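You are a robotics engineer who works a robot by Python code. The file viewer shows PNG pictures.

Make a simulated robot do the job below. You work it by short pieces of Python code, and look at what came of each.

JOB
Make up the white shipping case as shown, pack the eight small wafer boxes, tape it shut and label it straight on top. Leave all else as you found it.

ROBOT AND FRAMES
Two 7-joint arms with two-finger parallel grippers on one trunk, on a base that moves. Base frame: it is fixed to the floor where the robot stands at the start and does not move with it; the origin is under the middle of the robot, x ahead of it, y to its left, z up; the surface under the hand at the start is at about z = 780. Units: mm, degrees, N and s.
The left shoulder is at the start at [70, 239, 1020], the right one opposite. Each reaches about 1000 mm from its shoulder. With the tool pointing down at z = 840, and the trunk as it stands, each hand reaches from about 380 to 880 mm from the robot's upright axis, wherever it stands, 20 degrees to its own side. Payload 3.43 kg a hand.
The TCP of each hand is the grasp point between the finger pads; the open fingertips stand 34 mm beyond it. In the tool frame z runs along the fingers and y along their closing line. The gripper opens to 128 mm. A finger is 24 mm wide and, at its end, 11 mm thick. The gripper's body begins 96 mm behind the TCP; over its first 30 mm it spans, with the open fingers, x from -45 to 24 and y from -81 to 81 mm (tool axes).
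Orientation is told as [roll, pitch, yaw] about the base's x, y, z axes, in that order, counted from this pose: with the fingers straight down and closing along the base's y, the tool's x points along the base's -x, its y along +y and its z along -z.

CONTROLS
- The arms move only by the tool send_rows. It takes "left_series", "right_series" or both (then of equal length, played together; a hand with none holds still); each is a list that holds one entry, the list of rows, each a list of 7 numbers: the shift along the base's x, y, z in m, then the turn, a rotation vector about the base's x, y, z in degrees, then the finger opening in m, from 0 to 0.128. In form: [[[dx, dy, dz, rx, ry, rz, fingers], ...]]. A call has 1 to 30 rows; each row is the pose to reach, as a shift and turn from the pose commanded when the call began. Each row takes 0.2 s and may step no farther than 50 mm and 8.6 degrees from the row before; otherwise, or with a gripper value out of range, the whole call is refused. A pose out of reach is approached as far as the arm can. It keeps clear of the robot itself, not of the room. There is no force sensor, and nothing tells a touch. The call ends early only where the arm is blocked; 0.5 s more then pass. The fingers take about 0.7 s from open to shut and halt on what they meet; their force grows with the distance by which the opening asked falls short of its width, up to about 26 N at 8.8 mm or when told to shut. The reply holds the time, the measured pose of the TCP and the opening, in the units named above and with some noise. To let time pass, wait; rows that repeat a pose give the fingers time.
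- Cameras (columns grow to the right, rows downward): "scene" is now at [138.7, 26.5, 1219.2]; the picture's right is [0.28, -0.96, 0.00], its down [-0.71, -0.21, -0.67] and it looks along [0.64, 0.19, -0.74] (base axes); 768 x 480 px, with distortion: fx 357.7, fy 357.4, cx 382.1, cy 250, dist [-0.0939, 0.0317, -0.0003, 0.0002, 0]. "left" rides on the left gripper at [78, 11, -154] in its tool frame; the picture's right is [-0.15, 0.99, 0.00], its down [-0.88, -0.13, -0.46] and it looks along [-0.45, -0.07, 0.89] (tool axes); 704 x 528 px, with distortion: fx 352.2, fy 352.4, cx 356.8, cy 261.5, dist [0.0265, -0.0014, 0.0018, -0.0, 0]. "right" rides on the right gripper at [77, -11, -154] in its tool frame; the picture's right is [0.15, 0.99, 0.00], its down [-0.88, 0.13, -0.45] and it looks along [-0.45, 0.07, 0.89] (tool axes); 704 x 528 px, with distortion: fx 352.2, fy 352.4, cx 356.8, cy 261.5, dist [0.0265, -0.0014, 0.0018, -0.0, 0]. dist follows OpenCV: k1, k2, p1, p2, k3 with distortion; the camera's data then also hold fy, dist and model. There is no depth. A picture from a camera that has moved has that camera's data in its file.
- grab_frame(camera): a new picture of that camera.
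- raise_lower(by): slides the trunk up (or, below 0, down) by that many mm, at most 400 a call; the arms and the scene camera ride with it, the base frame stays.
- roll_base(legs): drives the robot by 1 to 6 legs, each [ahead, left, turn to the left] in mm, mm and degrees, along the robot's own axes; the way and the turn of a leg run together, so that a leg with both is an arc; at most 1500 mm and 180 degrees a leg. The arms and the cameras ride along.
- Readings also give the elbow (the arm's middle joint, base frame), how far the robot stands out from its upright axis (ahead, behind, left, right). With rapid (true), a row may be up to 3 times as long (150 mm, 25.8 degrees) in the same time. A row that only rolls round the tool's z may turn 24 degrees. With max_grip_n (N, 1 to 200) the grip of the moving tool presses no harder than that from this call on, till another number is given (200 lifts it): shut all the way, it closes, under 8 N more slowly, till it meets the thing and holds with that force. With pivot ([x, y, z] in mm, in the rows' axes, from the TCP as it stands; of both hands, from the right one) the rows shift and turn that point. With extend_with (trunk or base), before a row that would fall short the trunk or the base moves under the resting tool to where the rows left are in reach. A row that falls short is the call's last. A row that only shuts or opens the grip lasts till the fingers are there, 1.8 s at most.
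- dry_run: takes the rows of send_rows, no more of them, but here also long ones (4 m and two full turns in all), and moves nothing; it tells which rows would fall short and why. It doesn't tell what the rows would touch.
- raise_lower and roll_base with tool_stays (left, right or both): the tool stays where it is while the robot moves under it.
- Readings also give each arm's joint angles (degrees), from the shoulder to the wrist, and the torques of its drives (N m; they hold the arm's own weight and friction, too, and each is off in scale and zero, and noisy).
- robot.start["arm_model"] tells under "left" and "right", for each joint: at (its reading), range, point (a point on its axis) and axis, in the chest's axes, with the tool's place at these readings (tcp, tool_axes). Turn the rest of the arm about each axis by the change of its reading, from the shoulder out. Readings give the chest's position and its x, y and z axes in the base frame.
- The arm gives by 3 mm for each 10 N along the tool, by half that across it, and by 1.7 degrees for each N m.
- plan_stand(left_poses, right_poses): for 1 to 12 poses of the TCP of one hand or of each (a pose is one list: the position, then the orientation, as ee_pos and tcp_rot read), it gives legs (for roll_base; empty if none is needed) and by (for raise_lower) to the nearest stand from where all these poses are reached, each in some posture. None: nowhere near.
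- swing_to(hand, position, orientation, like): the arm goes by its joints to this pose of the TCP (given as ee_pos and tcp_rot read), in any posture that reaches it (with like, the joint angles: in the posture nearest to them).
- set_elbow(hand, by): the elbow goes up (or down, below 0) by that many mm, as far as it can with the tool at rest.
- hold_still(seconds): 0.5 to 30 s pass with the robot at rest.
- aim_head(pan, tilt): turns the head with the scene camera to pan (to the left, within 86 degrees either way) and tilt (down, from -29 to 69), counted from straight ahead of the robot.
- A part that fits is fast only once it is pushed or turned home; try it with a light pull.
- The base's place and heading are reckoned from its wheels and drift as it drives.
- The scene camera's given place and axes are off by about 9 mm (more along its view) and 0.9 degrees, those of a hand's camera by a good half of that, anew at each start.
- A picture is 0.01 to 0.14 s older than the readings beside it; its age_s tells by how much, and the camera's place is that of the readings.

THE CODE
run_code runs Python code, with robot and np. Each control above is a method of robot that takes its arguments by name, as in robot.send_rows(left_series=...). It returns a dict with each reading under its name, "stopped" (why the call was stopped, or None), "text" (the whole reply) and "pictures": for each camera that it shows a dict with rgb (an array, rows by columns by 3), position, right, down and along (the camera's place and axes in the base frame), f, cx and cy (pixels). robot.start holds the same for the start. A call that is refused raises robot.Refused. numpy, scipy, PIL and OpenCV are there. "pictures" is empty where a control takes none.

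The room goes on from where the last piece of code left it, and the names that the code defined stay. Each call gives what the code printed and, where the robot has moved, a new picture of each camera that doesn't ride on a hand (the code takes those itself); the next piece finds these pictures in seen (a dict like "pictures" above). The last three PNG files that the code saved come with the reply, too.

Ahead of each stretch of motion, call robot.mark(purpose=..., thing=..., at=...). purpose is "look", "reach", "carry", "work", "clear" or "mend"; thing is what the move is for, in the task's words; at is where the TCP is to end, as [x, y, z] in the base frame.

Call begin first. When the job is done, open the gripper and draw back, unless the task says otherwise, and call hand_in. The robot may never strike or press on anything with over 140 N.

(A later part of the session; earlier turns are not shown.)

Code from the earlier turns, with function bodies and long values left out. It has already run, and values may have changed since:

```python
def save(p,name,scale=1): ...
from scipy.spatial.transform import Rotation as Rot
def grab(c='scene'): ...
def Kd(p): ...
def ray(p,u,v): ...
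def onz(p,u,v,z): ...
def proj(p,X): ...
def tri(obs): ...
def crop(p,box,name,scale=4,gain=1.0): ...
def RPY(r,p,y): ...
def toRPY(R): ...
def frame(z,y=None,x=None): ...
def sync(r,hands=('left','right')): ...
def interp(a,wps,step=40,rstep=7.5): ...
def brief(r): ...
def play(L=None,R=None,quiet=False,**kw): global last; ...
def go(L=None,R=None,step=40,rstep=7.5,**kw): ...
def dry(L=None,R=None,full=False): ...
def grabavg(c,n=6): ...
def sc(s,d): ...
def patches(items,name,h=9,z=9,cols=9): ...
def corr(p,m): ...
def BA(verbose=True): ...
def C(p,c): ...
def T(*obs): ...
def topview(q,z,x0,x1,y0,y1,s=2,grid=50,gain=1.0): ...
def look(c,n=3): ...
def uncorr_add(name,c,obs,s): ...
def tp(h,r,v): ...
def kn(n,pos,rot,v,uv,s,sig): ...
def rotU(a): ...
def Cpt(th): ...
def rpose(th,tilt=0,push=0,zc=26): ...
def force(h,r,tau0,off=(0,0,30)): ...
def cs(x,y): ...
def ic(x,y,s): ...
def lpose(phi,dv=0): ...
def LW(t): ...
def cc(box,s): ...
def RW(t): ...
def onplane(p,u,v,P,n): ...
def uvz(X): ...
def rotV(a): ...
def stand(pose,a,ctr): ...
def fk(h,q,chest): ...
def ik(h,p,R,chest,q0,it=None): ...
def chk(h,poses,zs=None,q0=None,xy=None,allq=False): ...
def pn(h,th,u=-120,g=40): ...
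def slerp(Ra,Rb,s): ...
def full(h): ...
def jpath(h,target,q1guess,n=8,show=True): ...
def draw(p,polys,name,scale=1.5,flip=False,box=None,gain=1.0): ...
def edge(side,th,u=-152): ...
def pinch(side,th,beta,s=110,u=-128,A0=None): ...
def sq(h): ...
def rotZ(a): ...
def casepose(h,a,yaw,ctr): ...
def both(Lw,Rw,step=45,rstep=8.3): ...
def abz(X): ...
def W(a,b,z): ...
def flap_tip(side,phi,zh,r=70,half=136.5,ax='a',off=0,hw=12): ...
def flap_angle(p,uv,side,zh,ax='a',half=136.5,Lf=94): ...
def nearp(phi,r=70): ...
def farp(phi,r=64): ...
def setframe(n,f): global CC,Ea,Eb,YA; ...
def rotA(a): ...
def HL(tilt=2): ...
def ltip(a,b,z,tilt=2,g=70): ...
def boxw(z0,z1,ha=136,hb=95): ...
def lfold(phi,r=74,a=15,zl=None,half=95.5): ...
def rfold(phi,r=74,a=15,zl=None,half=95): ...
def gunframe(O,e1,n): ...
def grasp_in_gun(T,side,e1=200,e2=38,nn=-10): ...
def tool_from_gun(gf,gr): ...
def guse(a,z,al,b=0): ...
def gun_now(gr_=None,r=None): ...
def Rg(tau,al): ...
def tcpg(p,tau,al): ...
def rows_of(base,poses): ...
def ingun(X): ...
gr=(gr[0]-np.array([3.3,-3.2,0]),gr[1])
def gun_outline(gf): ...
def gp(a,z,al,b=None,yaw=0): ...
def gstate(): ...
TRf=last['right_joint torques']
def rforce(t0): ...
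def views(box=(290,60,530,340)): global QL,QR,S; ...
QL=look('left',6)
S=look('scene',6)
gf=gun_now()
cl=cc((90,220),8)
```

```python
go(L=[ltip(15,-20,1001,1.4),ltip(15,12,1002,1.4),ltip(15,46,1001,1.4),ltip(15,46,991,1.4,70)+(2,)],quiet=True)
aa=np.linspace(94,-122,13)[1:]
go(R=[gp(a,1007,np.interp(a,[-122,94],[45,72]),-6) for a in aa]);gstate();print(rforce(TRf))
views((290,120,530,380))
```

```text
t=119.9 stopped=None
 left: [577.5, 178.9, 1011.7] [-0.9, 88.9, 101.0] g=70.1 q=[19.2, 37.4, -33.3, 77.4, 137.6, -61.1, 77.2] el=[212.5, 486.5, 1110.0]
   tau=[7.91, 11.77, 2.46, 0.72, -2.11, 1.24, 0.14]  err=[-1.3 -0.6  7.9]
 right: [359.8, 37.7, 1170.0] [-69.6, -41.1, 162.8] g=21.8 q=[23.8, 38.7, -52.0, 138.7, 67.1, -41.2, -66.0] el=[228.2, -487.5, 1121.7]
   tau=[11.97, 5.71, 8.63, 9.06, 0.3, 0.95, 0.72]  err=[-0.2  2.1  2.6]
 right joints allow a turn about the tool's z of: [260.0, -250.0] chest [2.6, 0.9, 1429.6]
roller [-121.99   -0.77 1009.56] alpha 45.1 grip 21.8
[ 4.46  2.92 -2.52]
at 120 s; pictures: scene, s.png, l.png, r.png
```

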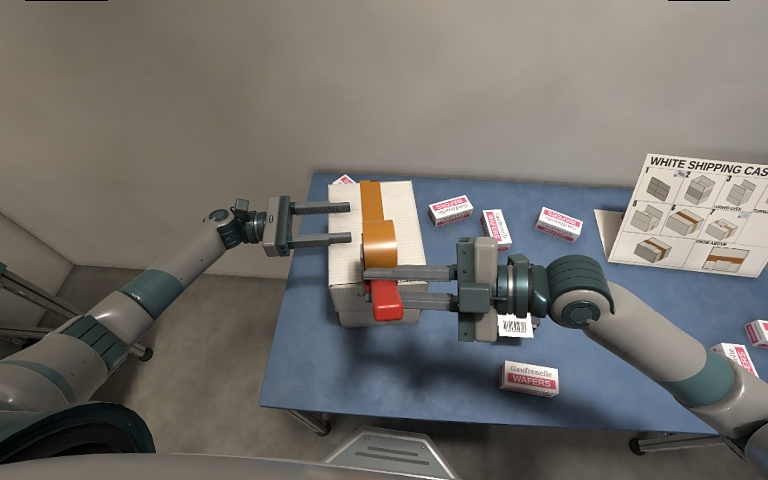

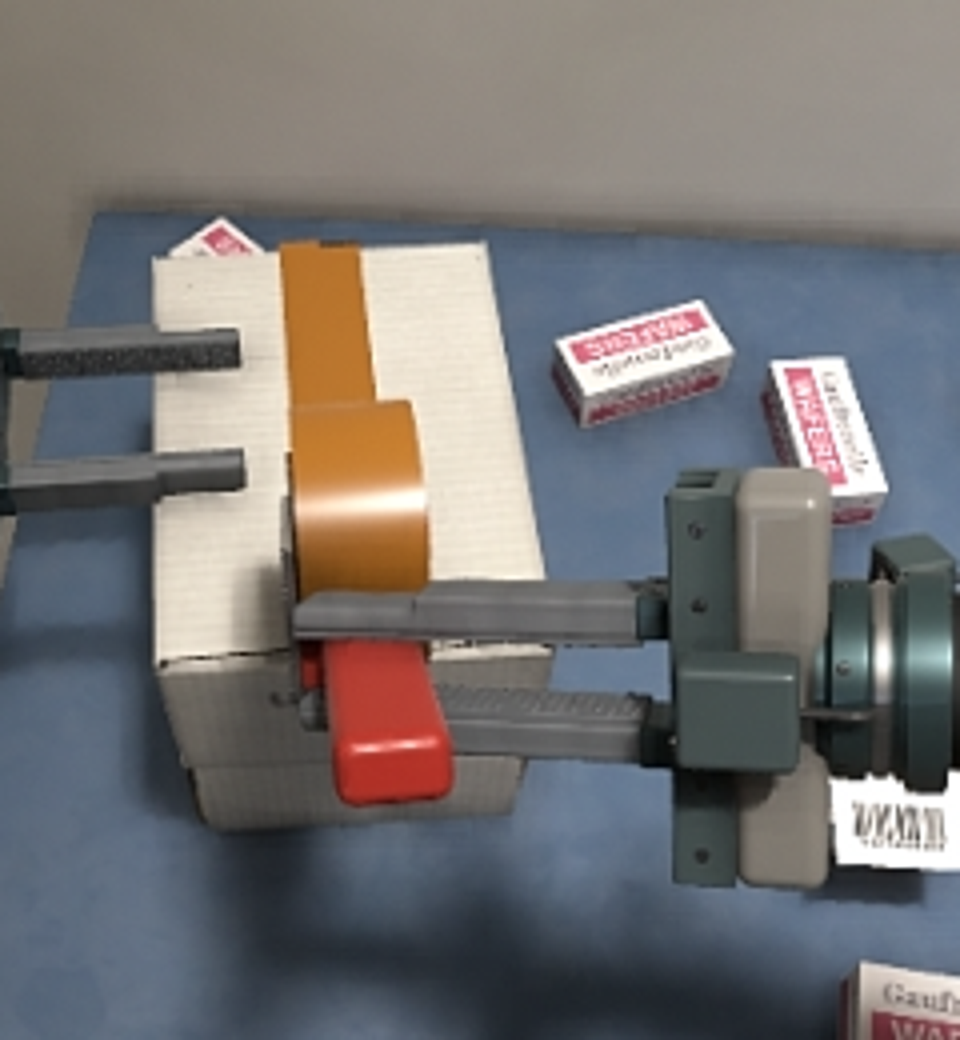

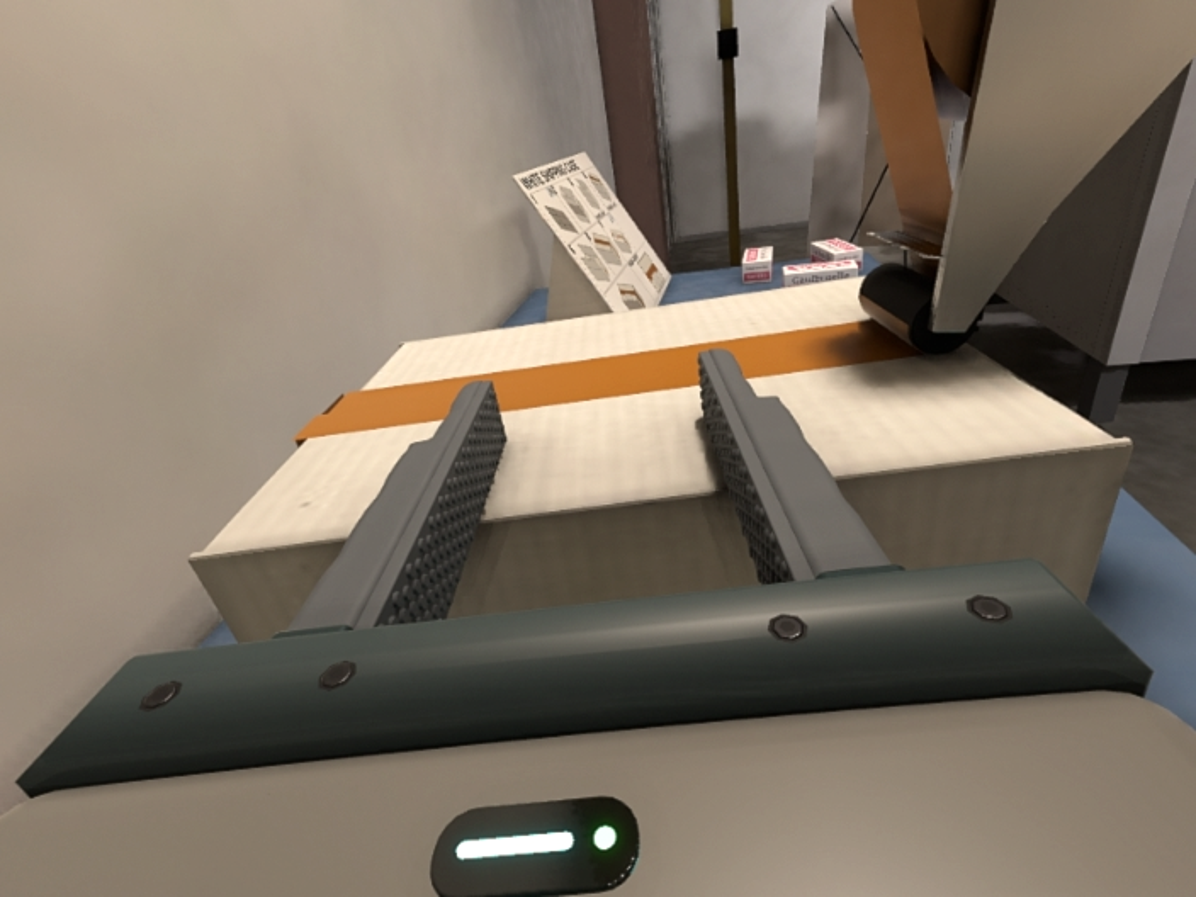

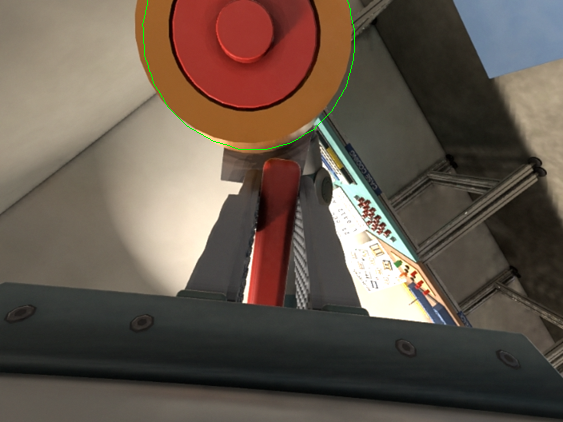

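```python
go(R=[gp(-131,1007,43,-6,-.4),gp(-138,1005,41,-6,-.8),gp(-142,1000,39,-6,-1.2),gp(-143.5,993,37,-6,-1.6),gp(-143,983,35,-6,-1.6),gp(-143,973,34,-6,-1.6),gp(-143,963,34,-6,-1.6),gp(-143,953,34,-6,-1.6),gp(-143,944,34,-6,-1.6)]);gstate()
views((290,120,530,380))
```

```text
t=122.3 stopped=None
 left: [578.5, 177.2, 1010.6] [-1.8, 88.8, 100.1] g=70.1 q=[19.4, 37.4, -33.3, 77.3, 137.6, -61.1, 77.3] el=[213.2, 482.9, 1108.1]
   tau=[7.97, 11.92, 2.09, 0.79, -2.07, 0.66, 0.16]  err=[-0.3 -2.3  6.8]
 right: [310.0, 30.7, 1087.1] [-77.7, -28.6, 165.7] g=31.2 q=[12.2, 43.5, -62.2, 134.7, 58.0, -21.5, -88.7] el=[153.7, -511.5, 1112.7]
   tau=[4.39, 10.66, 4.96, 5.83, 1.1, -1.2, 2.13]  err=[-0.4  1.8  6.1]
 right joints allow a turn about the tool's z of: [290.0, -230.0] chest [0.5, -0.3, 1430.1]
roller [-135.87   -0.87  957.66] alpha 30.9 grip 31.2
at 122 s; pictures: scene, s.png, l.png, r.png
```

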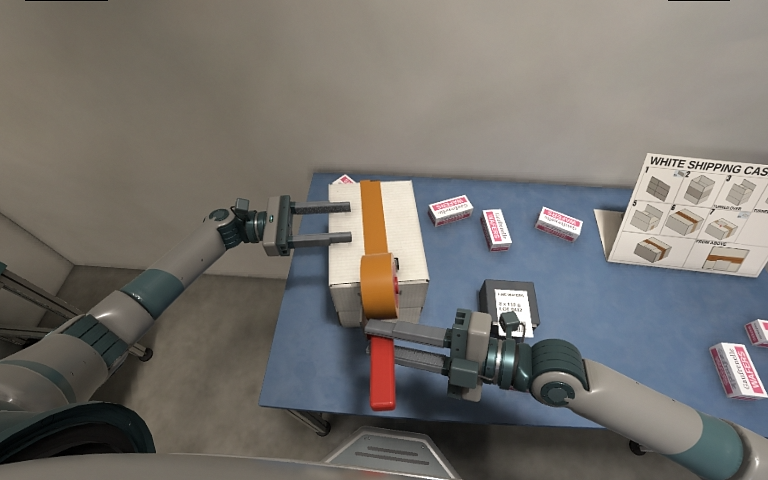

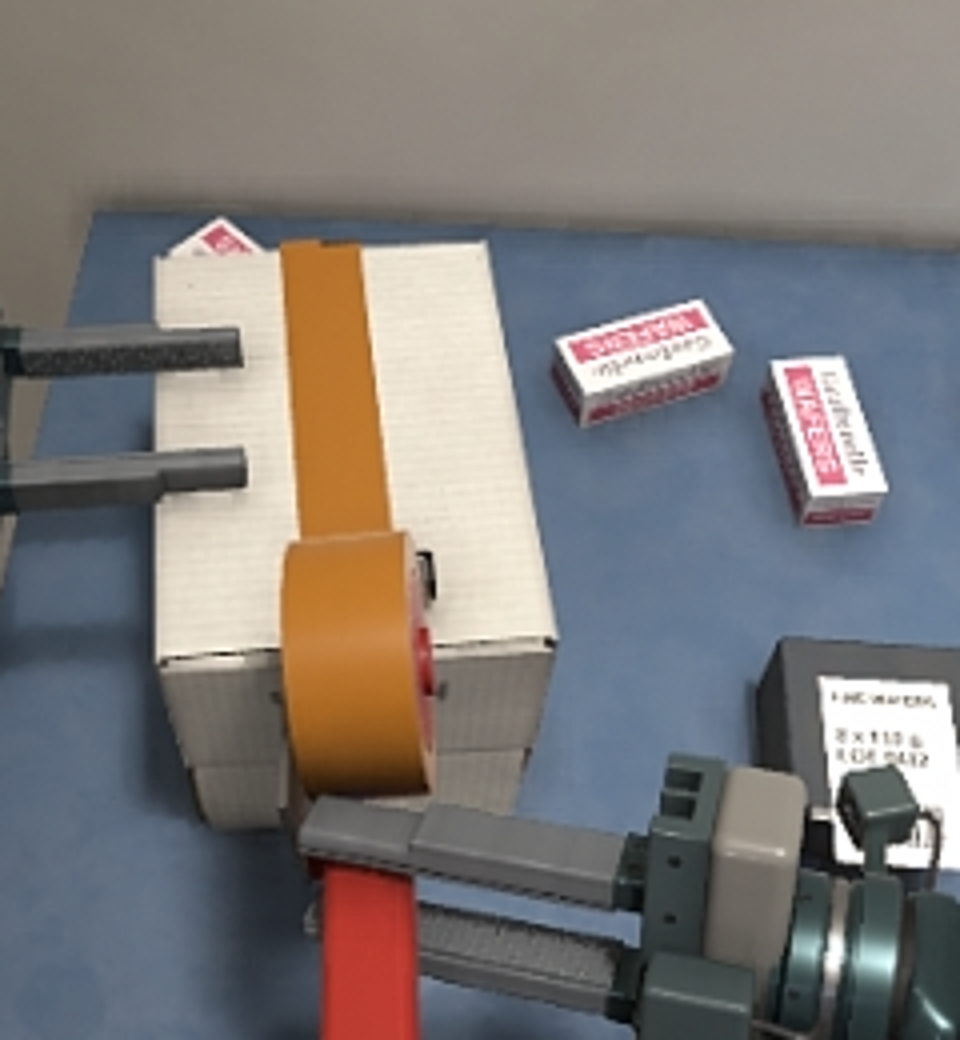

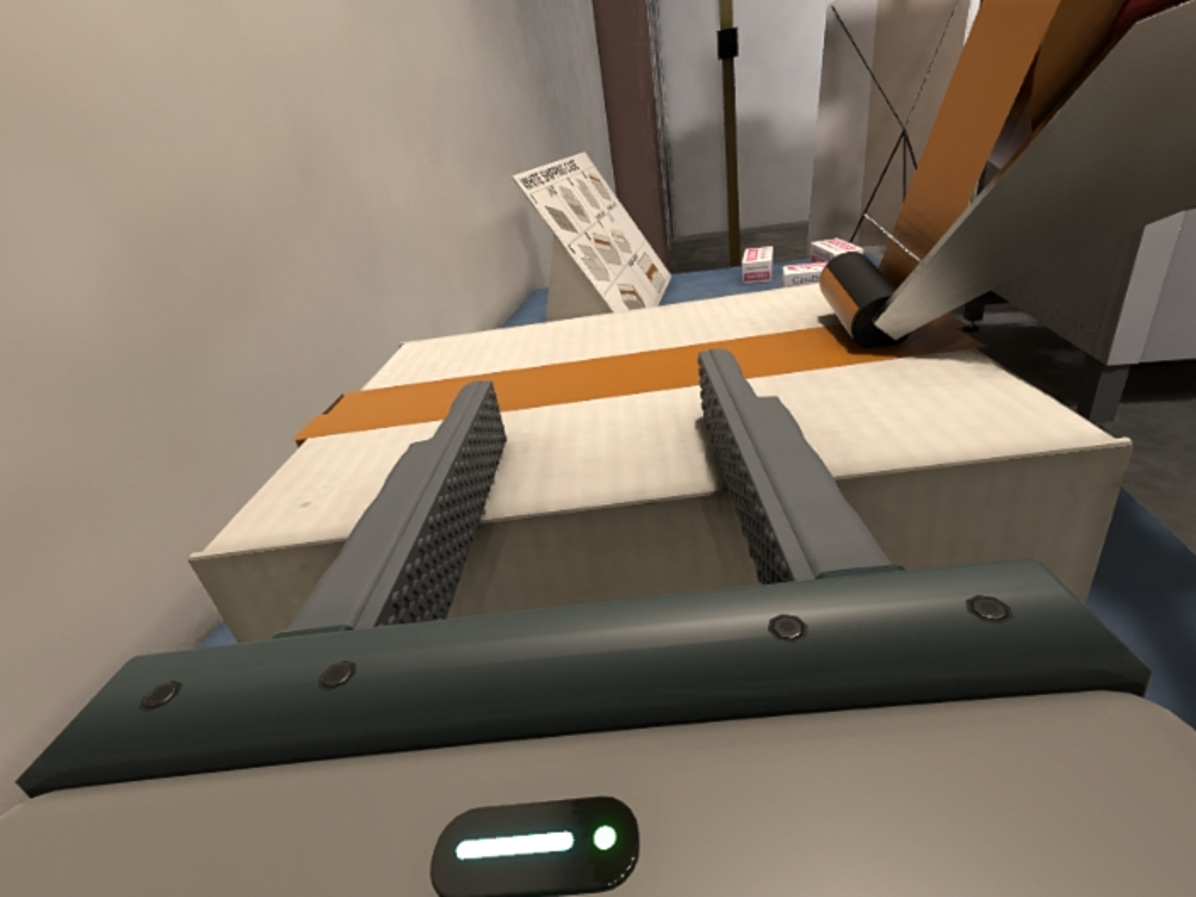

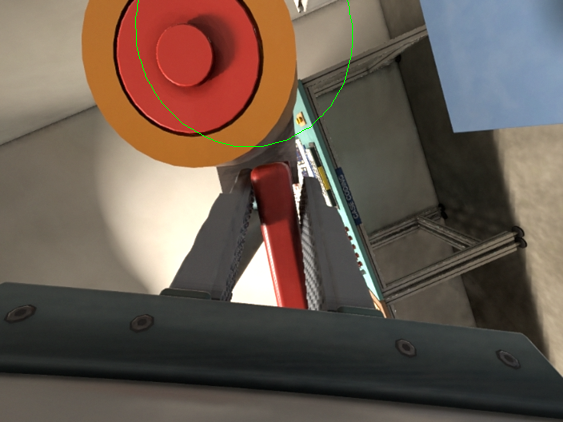

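```python
robot.mark(purpose='mend',thing='tape gun: straighten it in the grip',at=list(gp(-128,1008,43,-6)[0]))
go(R=[gp(-143,963,34,-6,-1.6),gp(-141,981,36,-6,-1.6),gp(-136,996,39,-6,-1.2),gp(-128,1008,43,-6,-.4)+(2,)]);gstate()
S=look('scene',2);QR=look('right',2);QL=look('left',4);ol=gun_outline(gun_now())
draw(QL,ol,'l.png',5,gain=1.5,box=(440,90,700,290));draw(QR,ol,'r.png',1.3,gain=1.3);draw(S,ol,'s.png',4,box=(290,120,530,380))
```

```text
t=124.6 stopped=None
 left: [578.5, 177.2, 1010.6] [-1.2, 88.9, 100.6] g=70.1 q=[19.3, 37.5, -33.3, 77.6, 137.6, -61.0, 77.4] el=[211.4, 485.8, 1108.7]
   tau=[8.3, 11.55, 2.19, 0.18, -2.17, 0.82, 0.13]  err=[-0.3 -2.3  6.8]
 right: [348.3, 33.1, 1166.1] [-71.1, -39.2, 163.4] g=21.9 q=[21.0, 39.4, -52.0, 140.4, 63.9, -39.9, -67.3] el=[212.0, -492.7, 1113.6]
   tau=[9.73, 7.23, 7.81, 8.27, 0.52, 0.55, 0.8]  err=[-0.2 -0.9  1.6]
 right joints allow a turn about the tool's z of: [260.0, -250.0] chest [2.1, 0.1, 1430.0]
roller [-127.99   -3.34 1009.93] alpha 42.8 grip 21.9
at 125 s; pictures: scene, l.png, r.png, s.png
```

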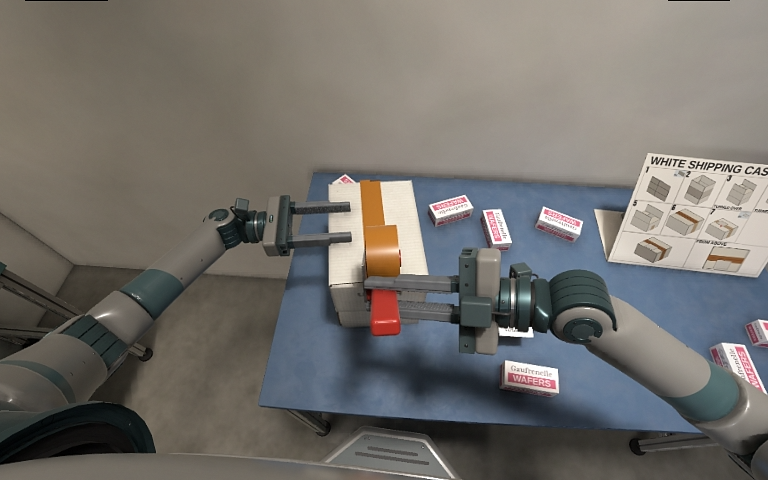

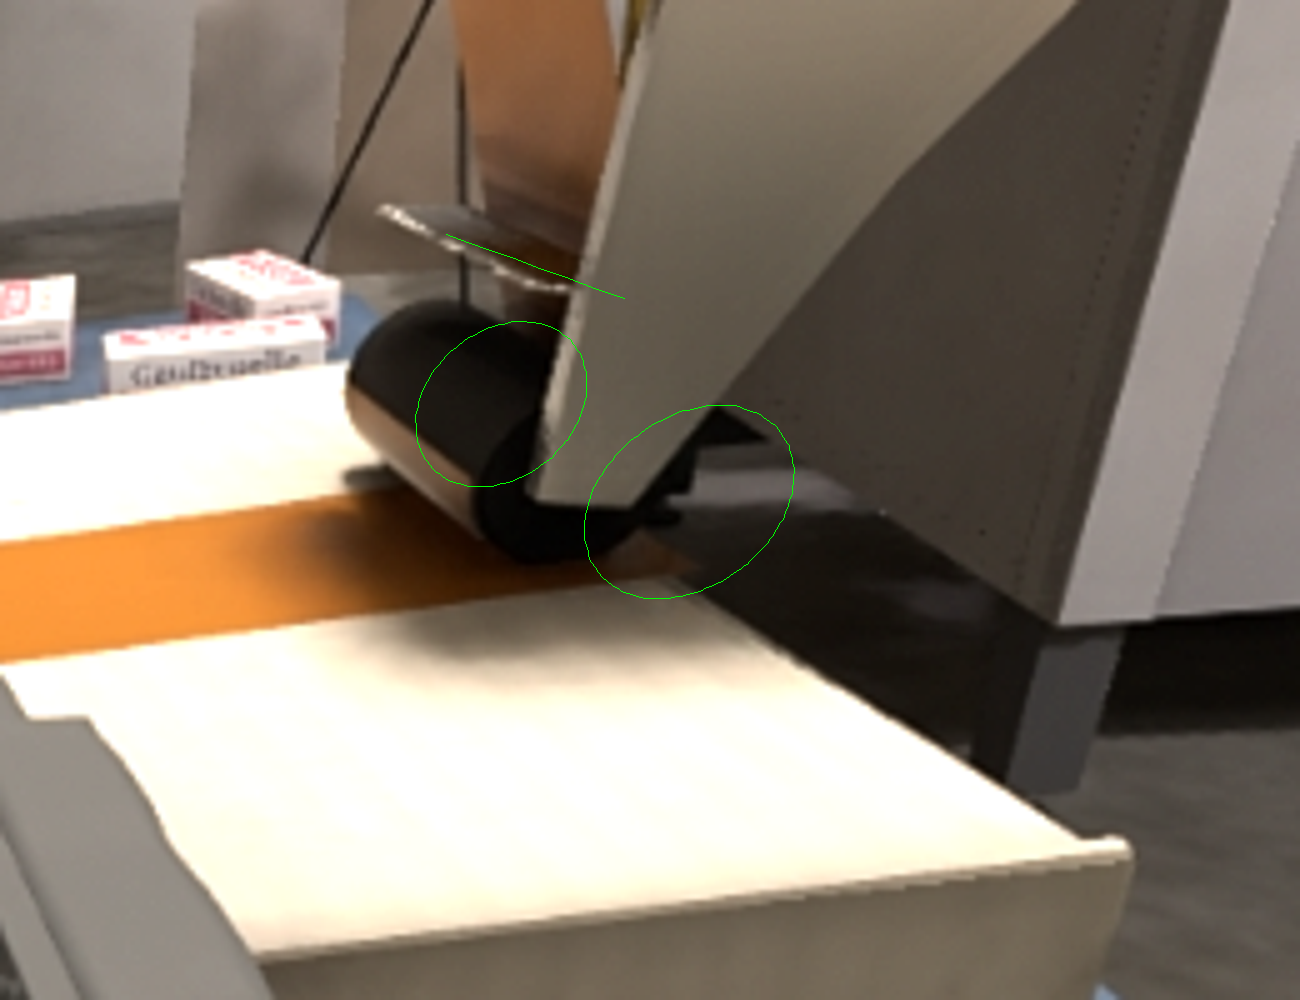

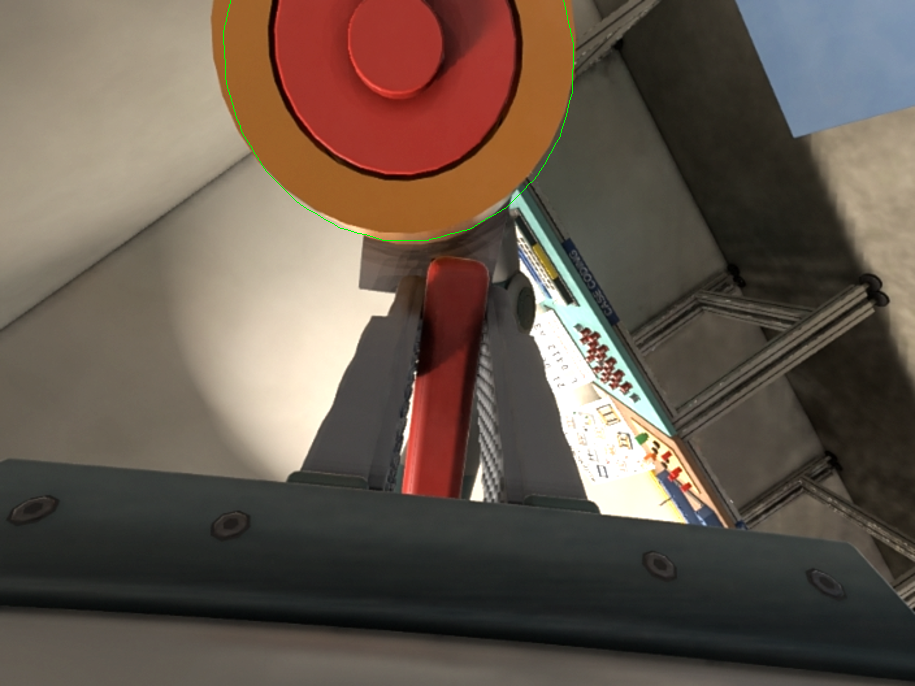

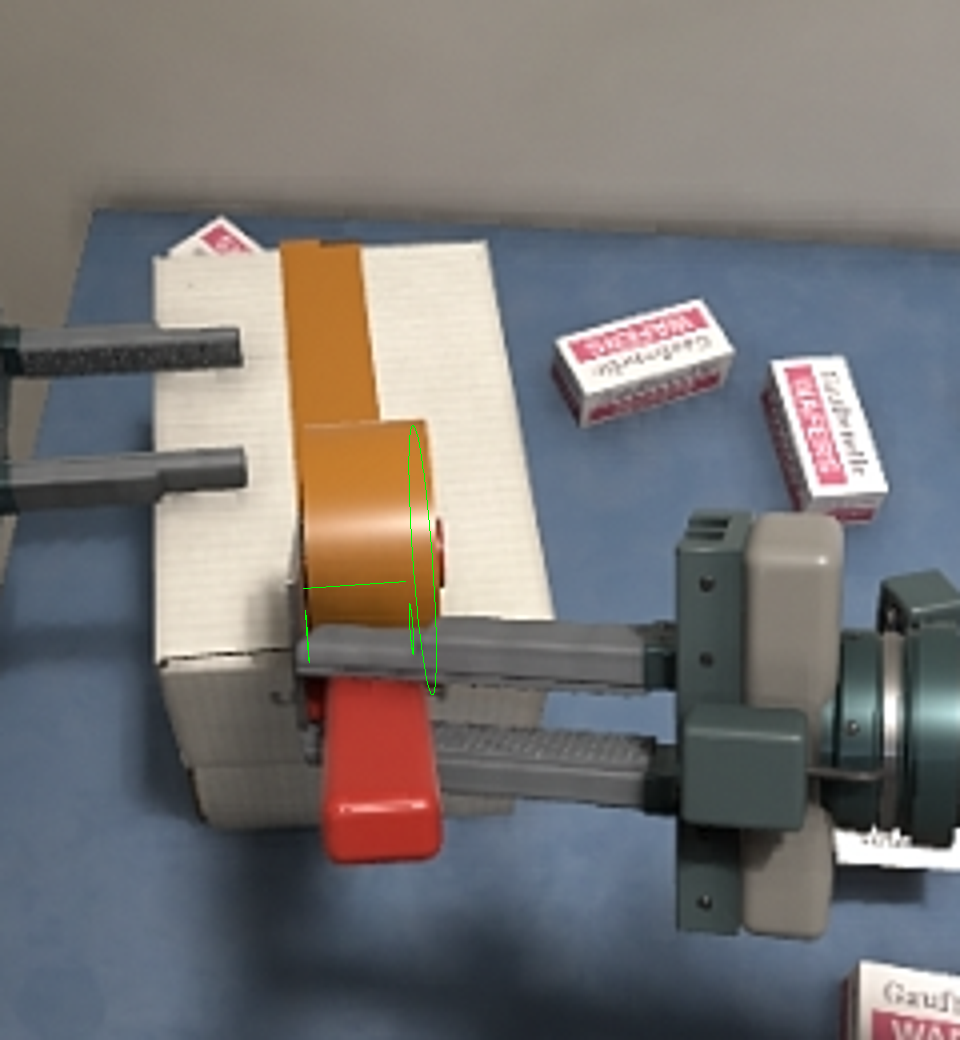

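```python
gr_old=gr
def regrip(T,de=(0,0,0)):
    piv=np.array([185.,37.7,2.]);Rr=Rot.from_euler('y',22-T,degrees=True)
    return (piv+Rr.apply(gr_old[0]-piv)+np.array(de),Rr*gr_old[1])
gr=regrip(18.4);print(gr[0],gr[1].apply([0,0,1]))
gf=gun_now();gstate();ol=gun_outline(gf)
cl=cc((440,90),5)
pts=np.array([ingun(onplane(QL,*cl(u,v),gf[0]+gf[1].apply([0,0,23]),gf[1].apply([0,0,1]))) for u,v in ((477,505),(490,465),(520,428),(495,545),(545,563),(600,550),(640,520))])
Am=np.c_[2*pts[:,:2],np.ones(len(pts))];s_=np.linalg.lstsq(Am,(pts[:,:2]**2).sum(1),rcond=None)[0];print('roller in gun',s_[:2],np.sqrt(s_[2]+s_[0]**2+s_[1]**2),'world',abz(gf[0]+gf[1].apply([s_[0],s_[1],23])))
print('blade',ingun(onplane(QL,*cl(535,288),gf[0]+gf[1].apply([0,0,23]),gf[1].apply([0,0,1]))),ingun(onplane(QL,*cl(380,208),gf[0]+gf[1].apply([0,0,-25]),gf[1].apply([0,0,1]))))
for n,p in (('tape end L',(697,568)),('flap end',(675,582)),('wall corner',(1130,848)),('flap corner',(1085,840))): print(n,abz(onz(QL,*cl(*p),999)))
draw(QL,ol,'l.png',5,gain=1.5,box=(440,90,700,290));draw(QR,ol,'r.png',1.3,gain=1.3);draw(S,ol,'s.png',4,box=(290,120,530,380))
```

```text
[188.23  37.7  -11.53] [-0.32  0.    0.95]
roller [-128.35  -14.95 1010.21] alpha 42.9 grip 21.9
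roller in gun [-4.84  6.  ] 11.163756848380235 world [-119.67    7.7  1010.44]
blade [ 7.35 30.32 23.  ] [  6.21  32.33 -25.  ]
tape end L [-133.63   14.17  999.  ]
flap end [-129.09   17.64  999.  ]
wall corner [-130.2    90.21  999.  ]
flap corner [-127.94   88.04  999.  ]
at 125 s; pictures: l.png, r.png, s.png
```

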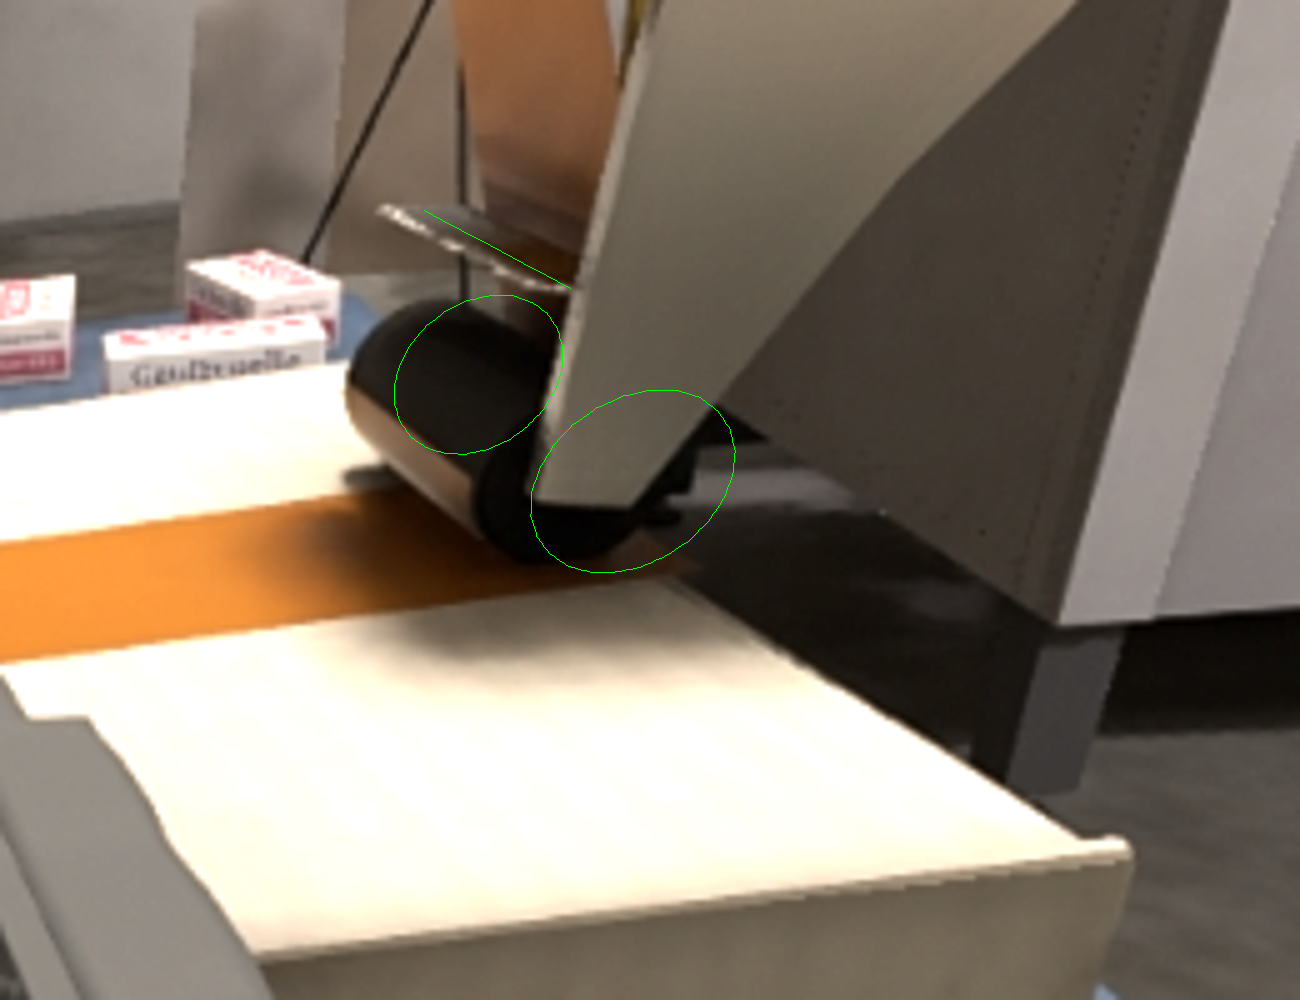

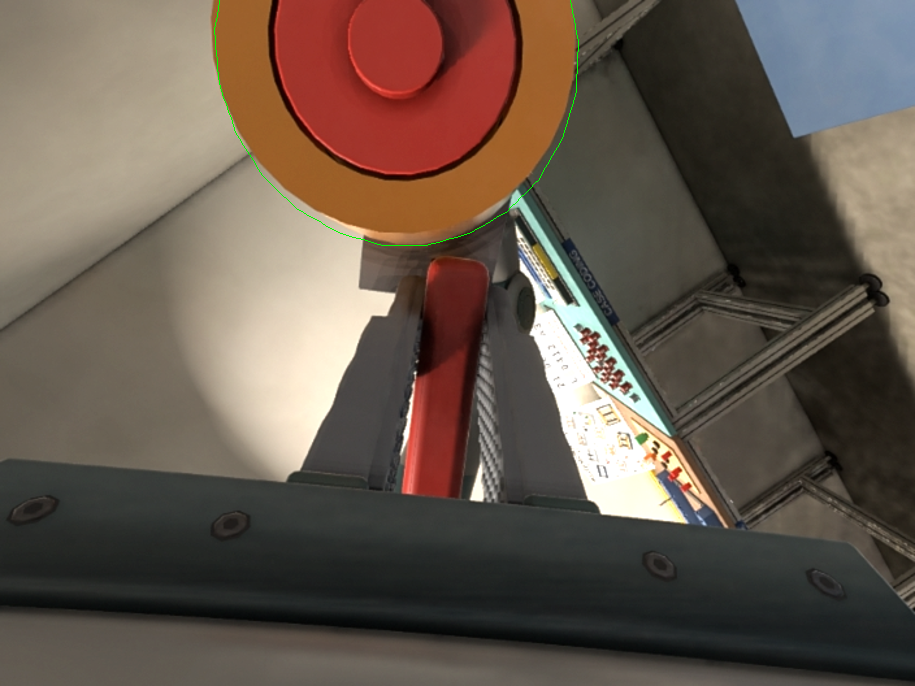

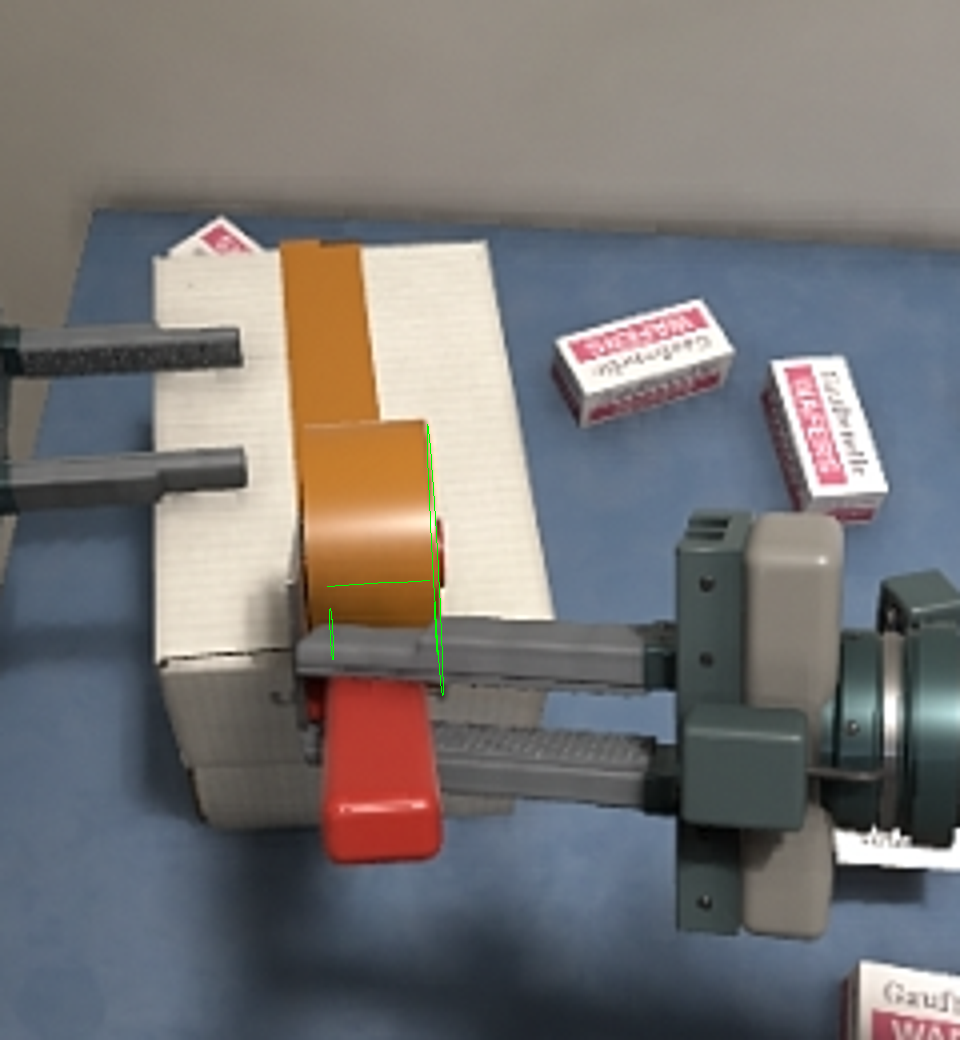

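```python
robot.mark(purpose='work',thing='tape: roll it over the near edge',at=list(gp(-153,992,36,-6)[0]))
go(R=[gp(-128,1012,43,-15),gp(-128,1012,43,-6)+(2,),gp(-133,1007.5,43,-6),gp(-141,1007.5,42,-6,-.5),gp(-148,1007,40,-6,-1),gp(-153,1002,38,-6,-1.4),gp(-154,995,36,-6,-1.6),gp(-152,987,35,-6,-1.6)]);gstate()
S=look('scene',2);QR=look('right',2);QL=look('left',4);ol=gun_outline(gun_now())
draw(QL,ol,'l.png',5,gain=1.5,box=(440,90,700,290));draw(QR,ol,'r.png',.8,gain=1.3);draw(S,ol,'s.png',4,box=(290,120,530,380))
```

```text
t=126.8 stopped=None
 left: [578.5, 177.3, 1010.6] [-1.1, 88.8, 100.7] g=70.1 q=[19.3, 37.4, -33.3, 77.5, 137.6, -61.0, 77.4] el=[211.4, 485.8, 1108.7]
   tau=[8.36, 11.13, 2.07, 0.43, -2.13, 0.73, 0.11]  err=[-0.3 -2.2  6.8]
 right: [304.1, 26.1, 1124.0] [-77.0, -33.8, 168.5] g=21.9 q=[14.1, 43.9, -58.3, 139.3, 64.0, -27.9, -84.0] el=[165.6, -516.2, 1117.7]
   tau=[10.29, 7.56, 8.21, 10.3, -0.26, 1.63, 0.05]  err=[-0.6 -1.2 -1.8]
 right joints allow a turn about the tool's z of: [280.0, -230.0] chest [1.6, 0.0, 1430.0]
roller [-155.17   -4.31  982.99] alpha 35.9 grip 21.9
at 127 s; pictures: scene, l.png, r.png, s.png
```

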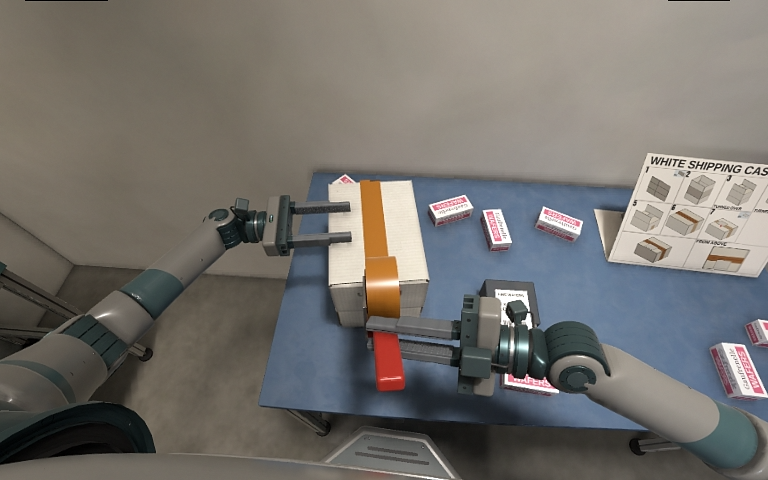

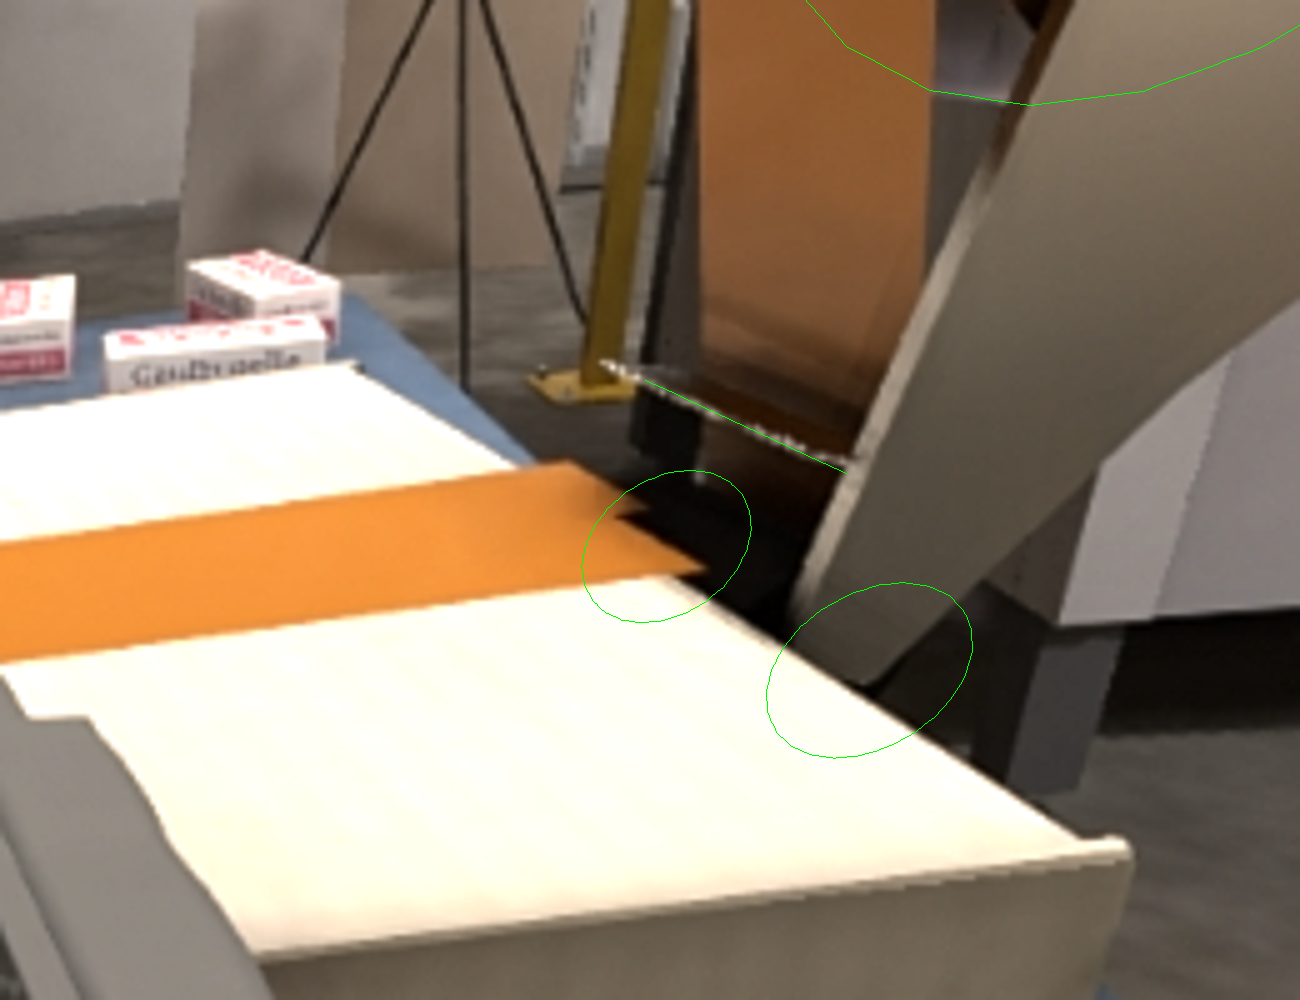

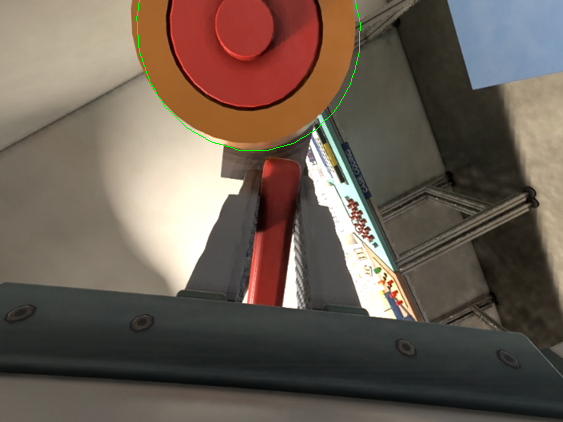

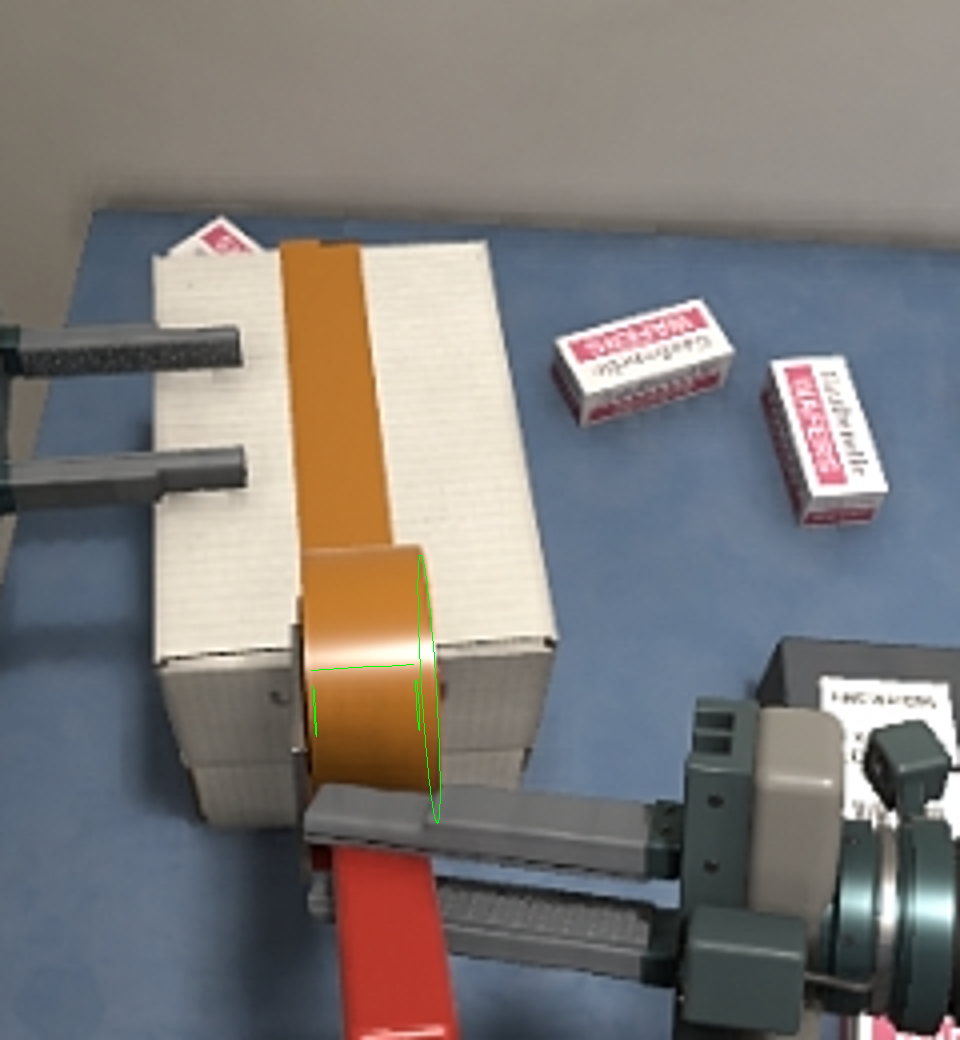

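```python
go(R=[gp(-151,z,34,-6,-1.6) for z in (979,971,963,955,947)]);gstate()
S=look('scene',2);draw(S,[],'s0.png',4,box=(290,180,530,400))
robot.mark(purpose='work',thing='tape: cut it with the blade',at=list(gp(-153,947,58,-6)[0]))
go(R=[gp(-151,947,40,-6,-1.6),gp(-151,947,46,-6,-1.6),gp(-151.5,947,52,-6,-1.6),gp(-153,947,58,-6,-1.6)]);gstate()
S=look('scene',2);QR=look('right',2);QL=look('left',4);ol=gun_outline(gun_now())
draw(QL,[],'l.png',4,gain=1.5,box=(440,50,704,290));draw(S,[],'s.png',4,box=(290,180,530,400))
```

```text
t=128.3 stopped=None
 left: [578.5, 177.3, 1010.6] [-1.1, 88.8, 100.7] g=70.1 q=[19.3, 37.4, -33.3, 77.5, 137.6, -61.1, 77.4] el=[211.4, 485.8, 1108.7]
   tau=[8.02, 11.45, 2.07, 0.68, -2.1, 0.82, 0.13]  err=[-0.3 -2.2  6.8]
 right: [303.4, 26.7, 1083.6] [-77.1, -33.1, 168.5] g=22.1 q=[15.0, 45.0, -64.6, 133.6, 69.1, -21.0, -94.0] el=[164.5, -522.6, 1118.6]
   tau=[11.05, 8.26, 9.22, 10.09, -0.24, 1.64, 0.03]  err=[ 0.1 -0.4  0.1]
 right joints allow a turn about the tool's z of: [290.0, -230.0] chest [1.6, 0.0, 1430.0]
roller [-154.07   -4.2   944.11] alpha 35.3 grip 22.1
t=129.5 stopped=None
 left: [576.9, 177.7, 1012.0] [-1.4, 89.0, 100.6] g=70.1 q=[19.3, 37.5, -33.3, 77.7, 137.6, -60.8, 77.4] el=[213.5, 486.1, 1107.6]
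   tau=[7.72, 11.71, 1.74, 0.44, -2.2, 0.33, 0.12]  err=[-1.9 -1.8  8.2]
 right: [365.3, 40.1, 1128.7] [-62.0, -54.8, 157.8] g=22.3 q=[25.6, 39.5, -57.0, 131.2, 78.5, -37.7, -66.0] el=[233.9, -493.2, 1124.8]
   tau=[14.42, 6.54, 11.14, 7.37, -0.92, 1.37, 0.01]  err=[-2.1  1.2  2.1]
 right joints allow a turn about the tool's z of: [250.0, -280.0] chest [1.8, 0.2, 1429.6]
roller [-159.31   -1.59  947.5 ] alpha 59.4 grip 22.3
at 130 s; pictures: scene, s0.png, l.png, s.png
```

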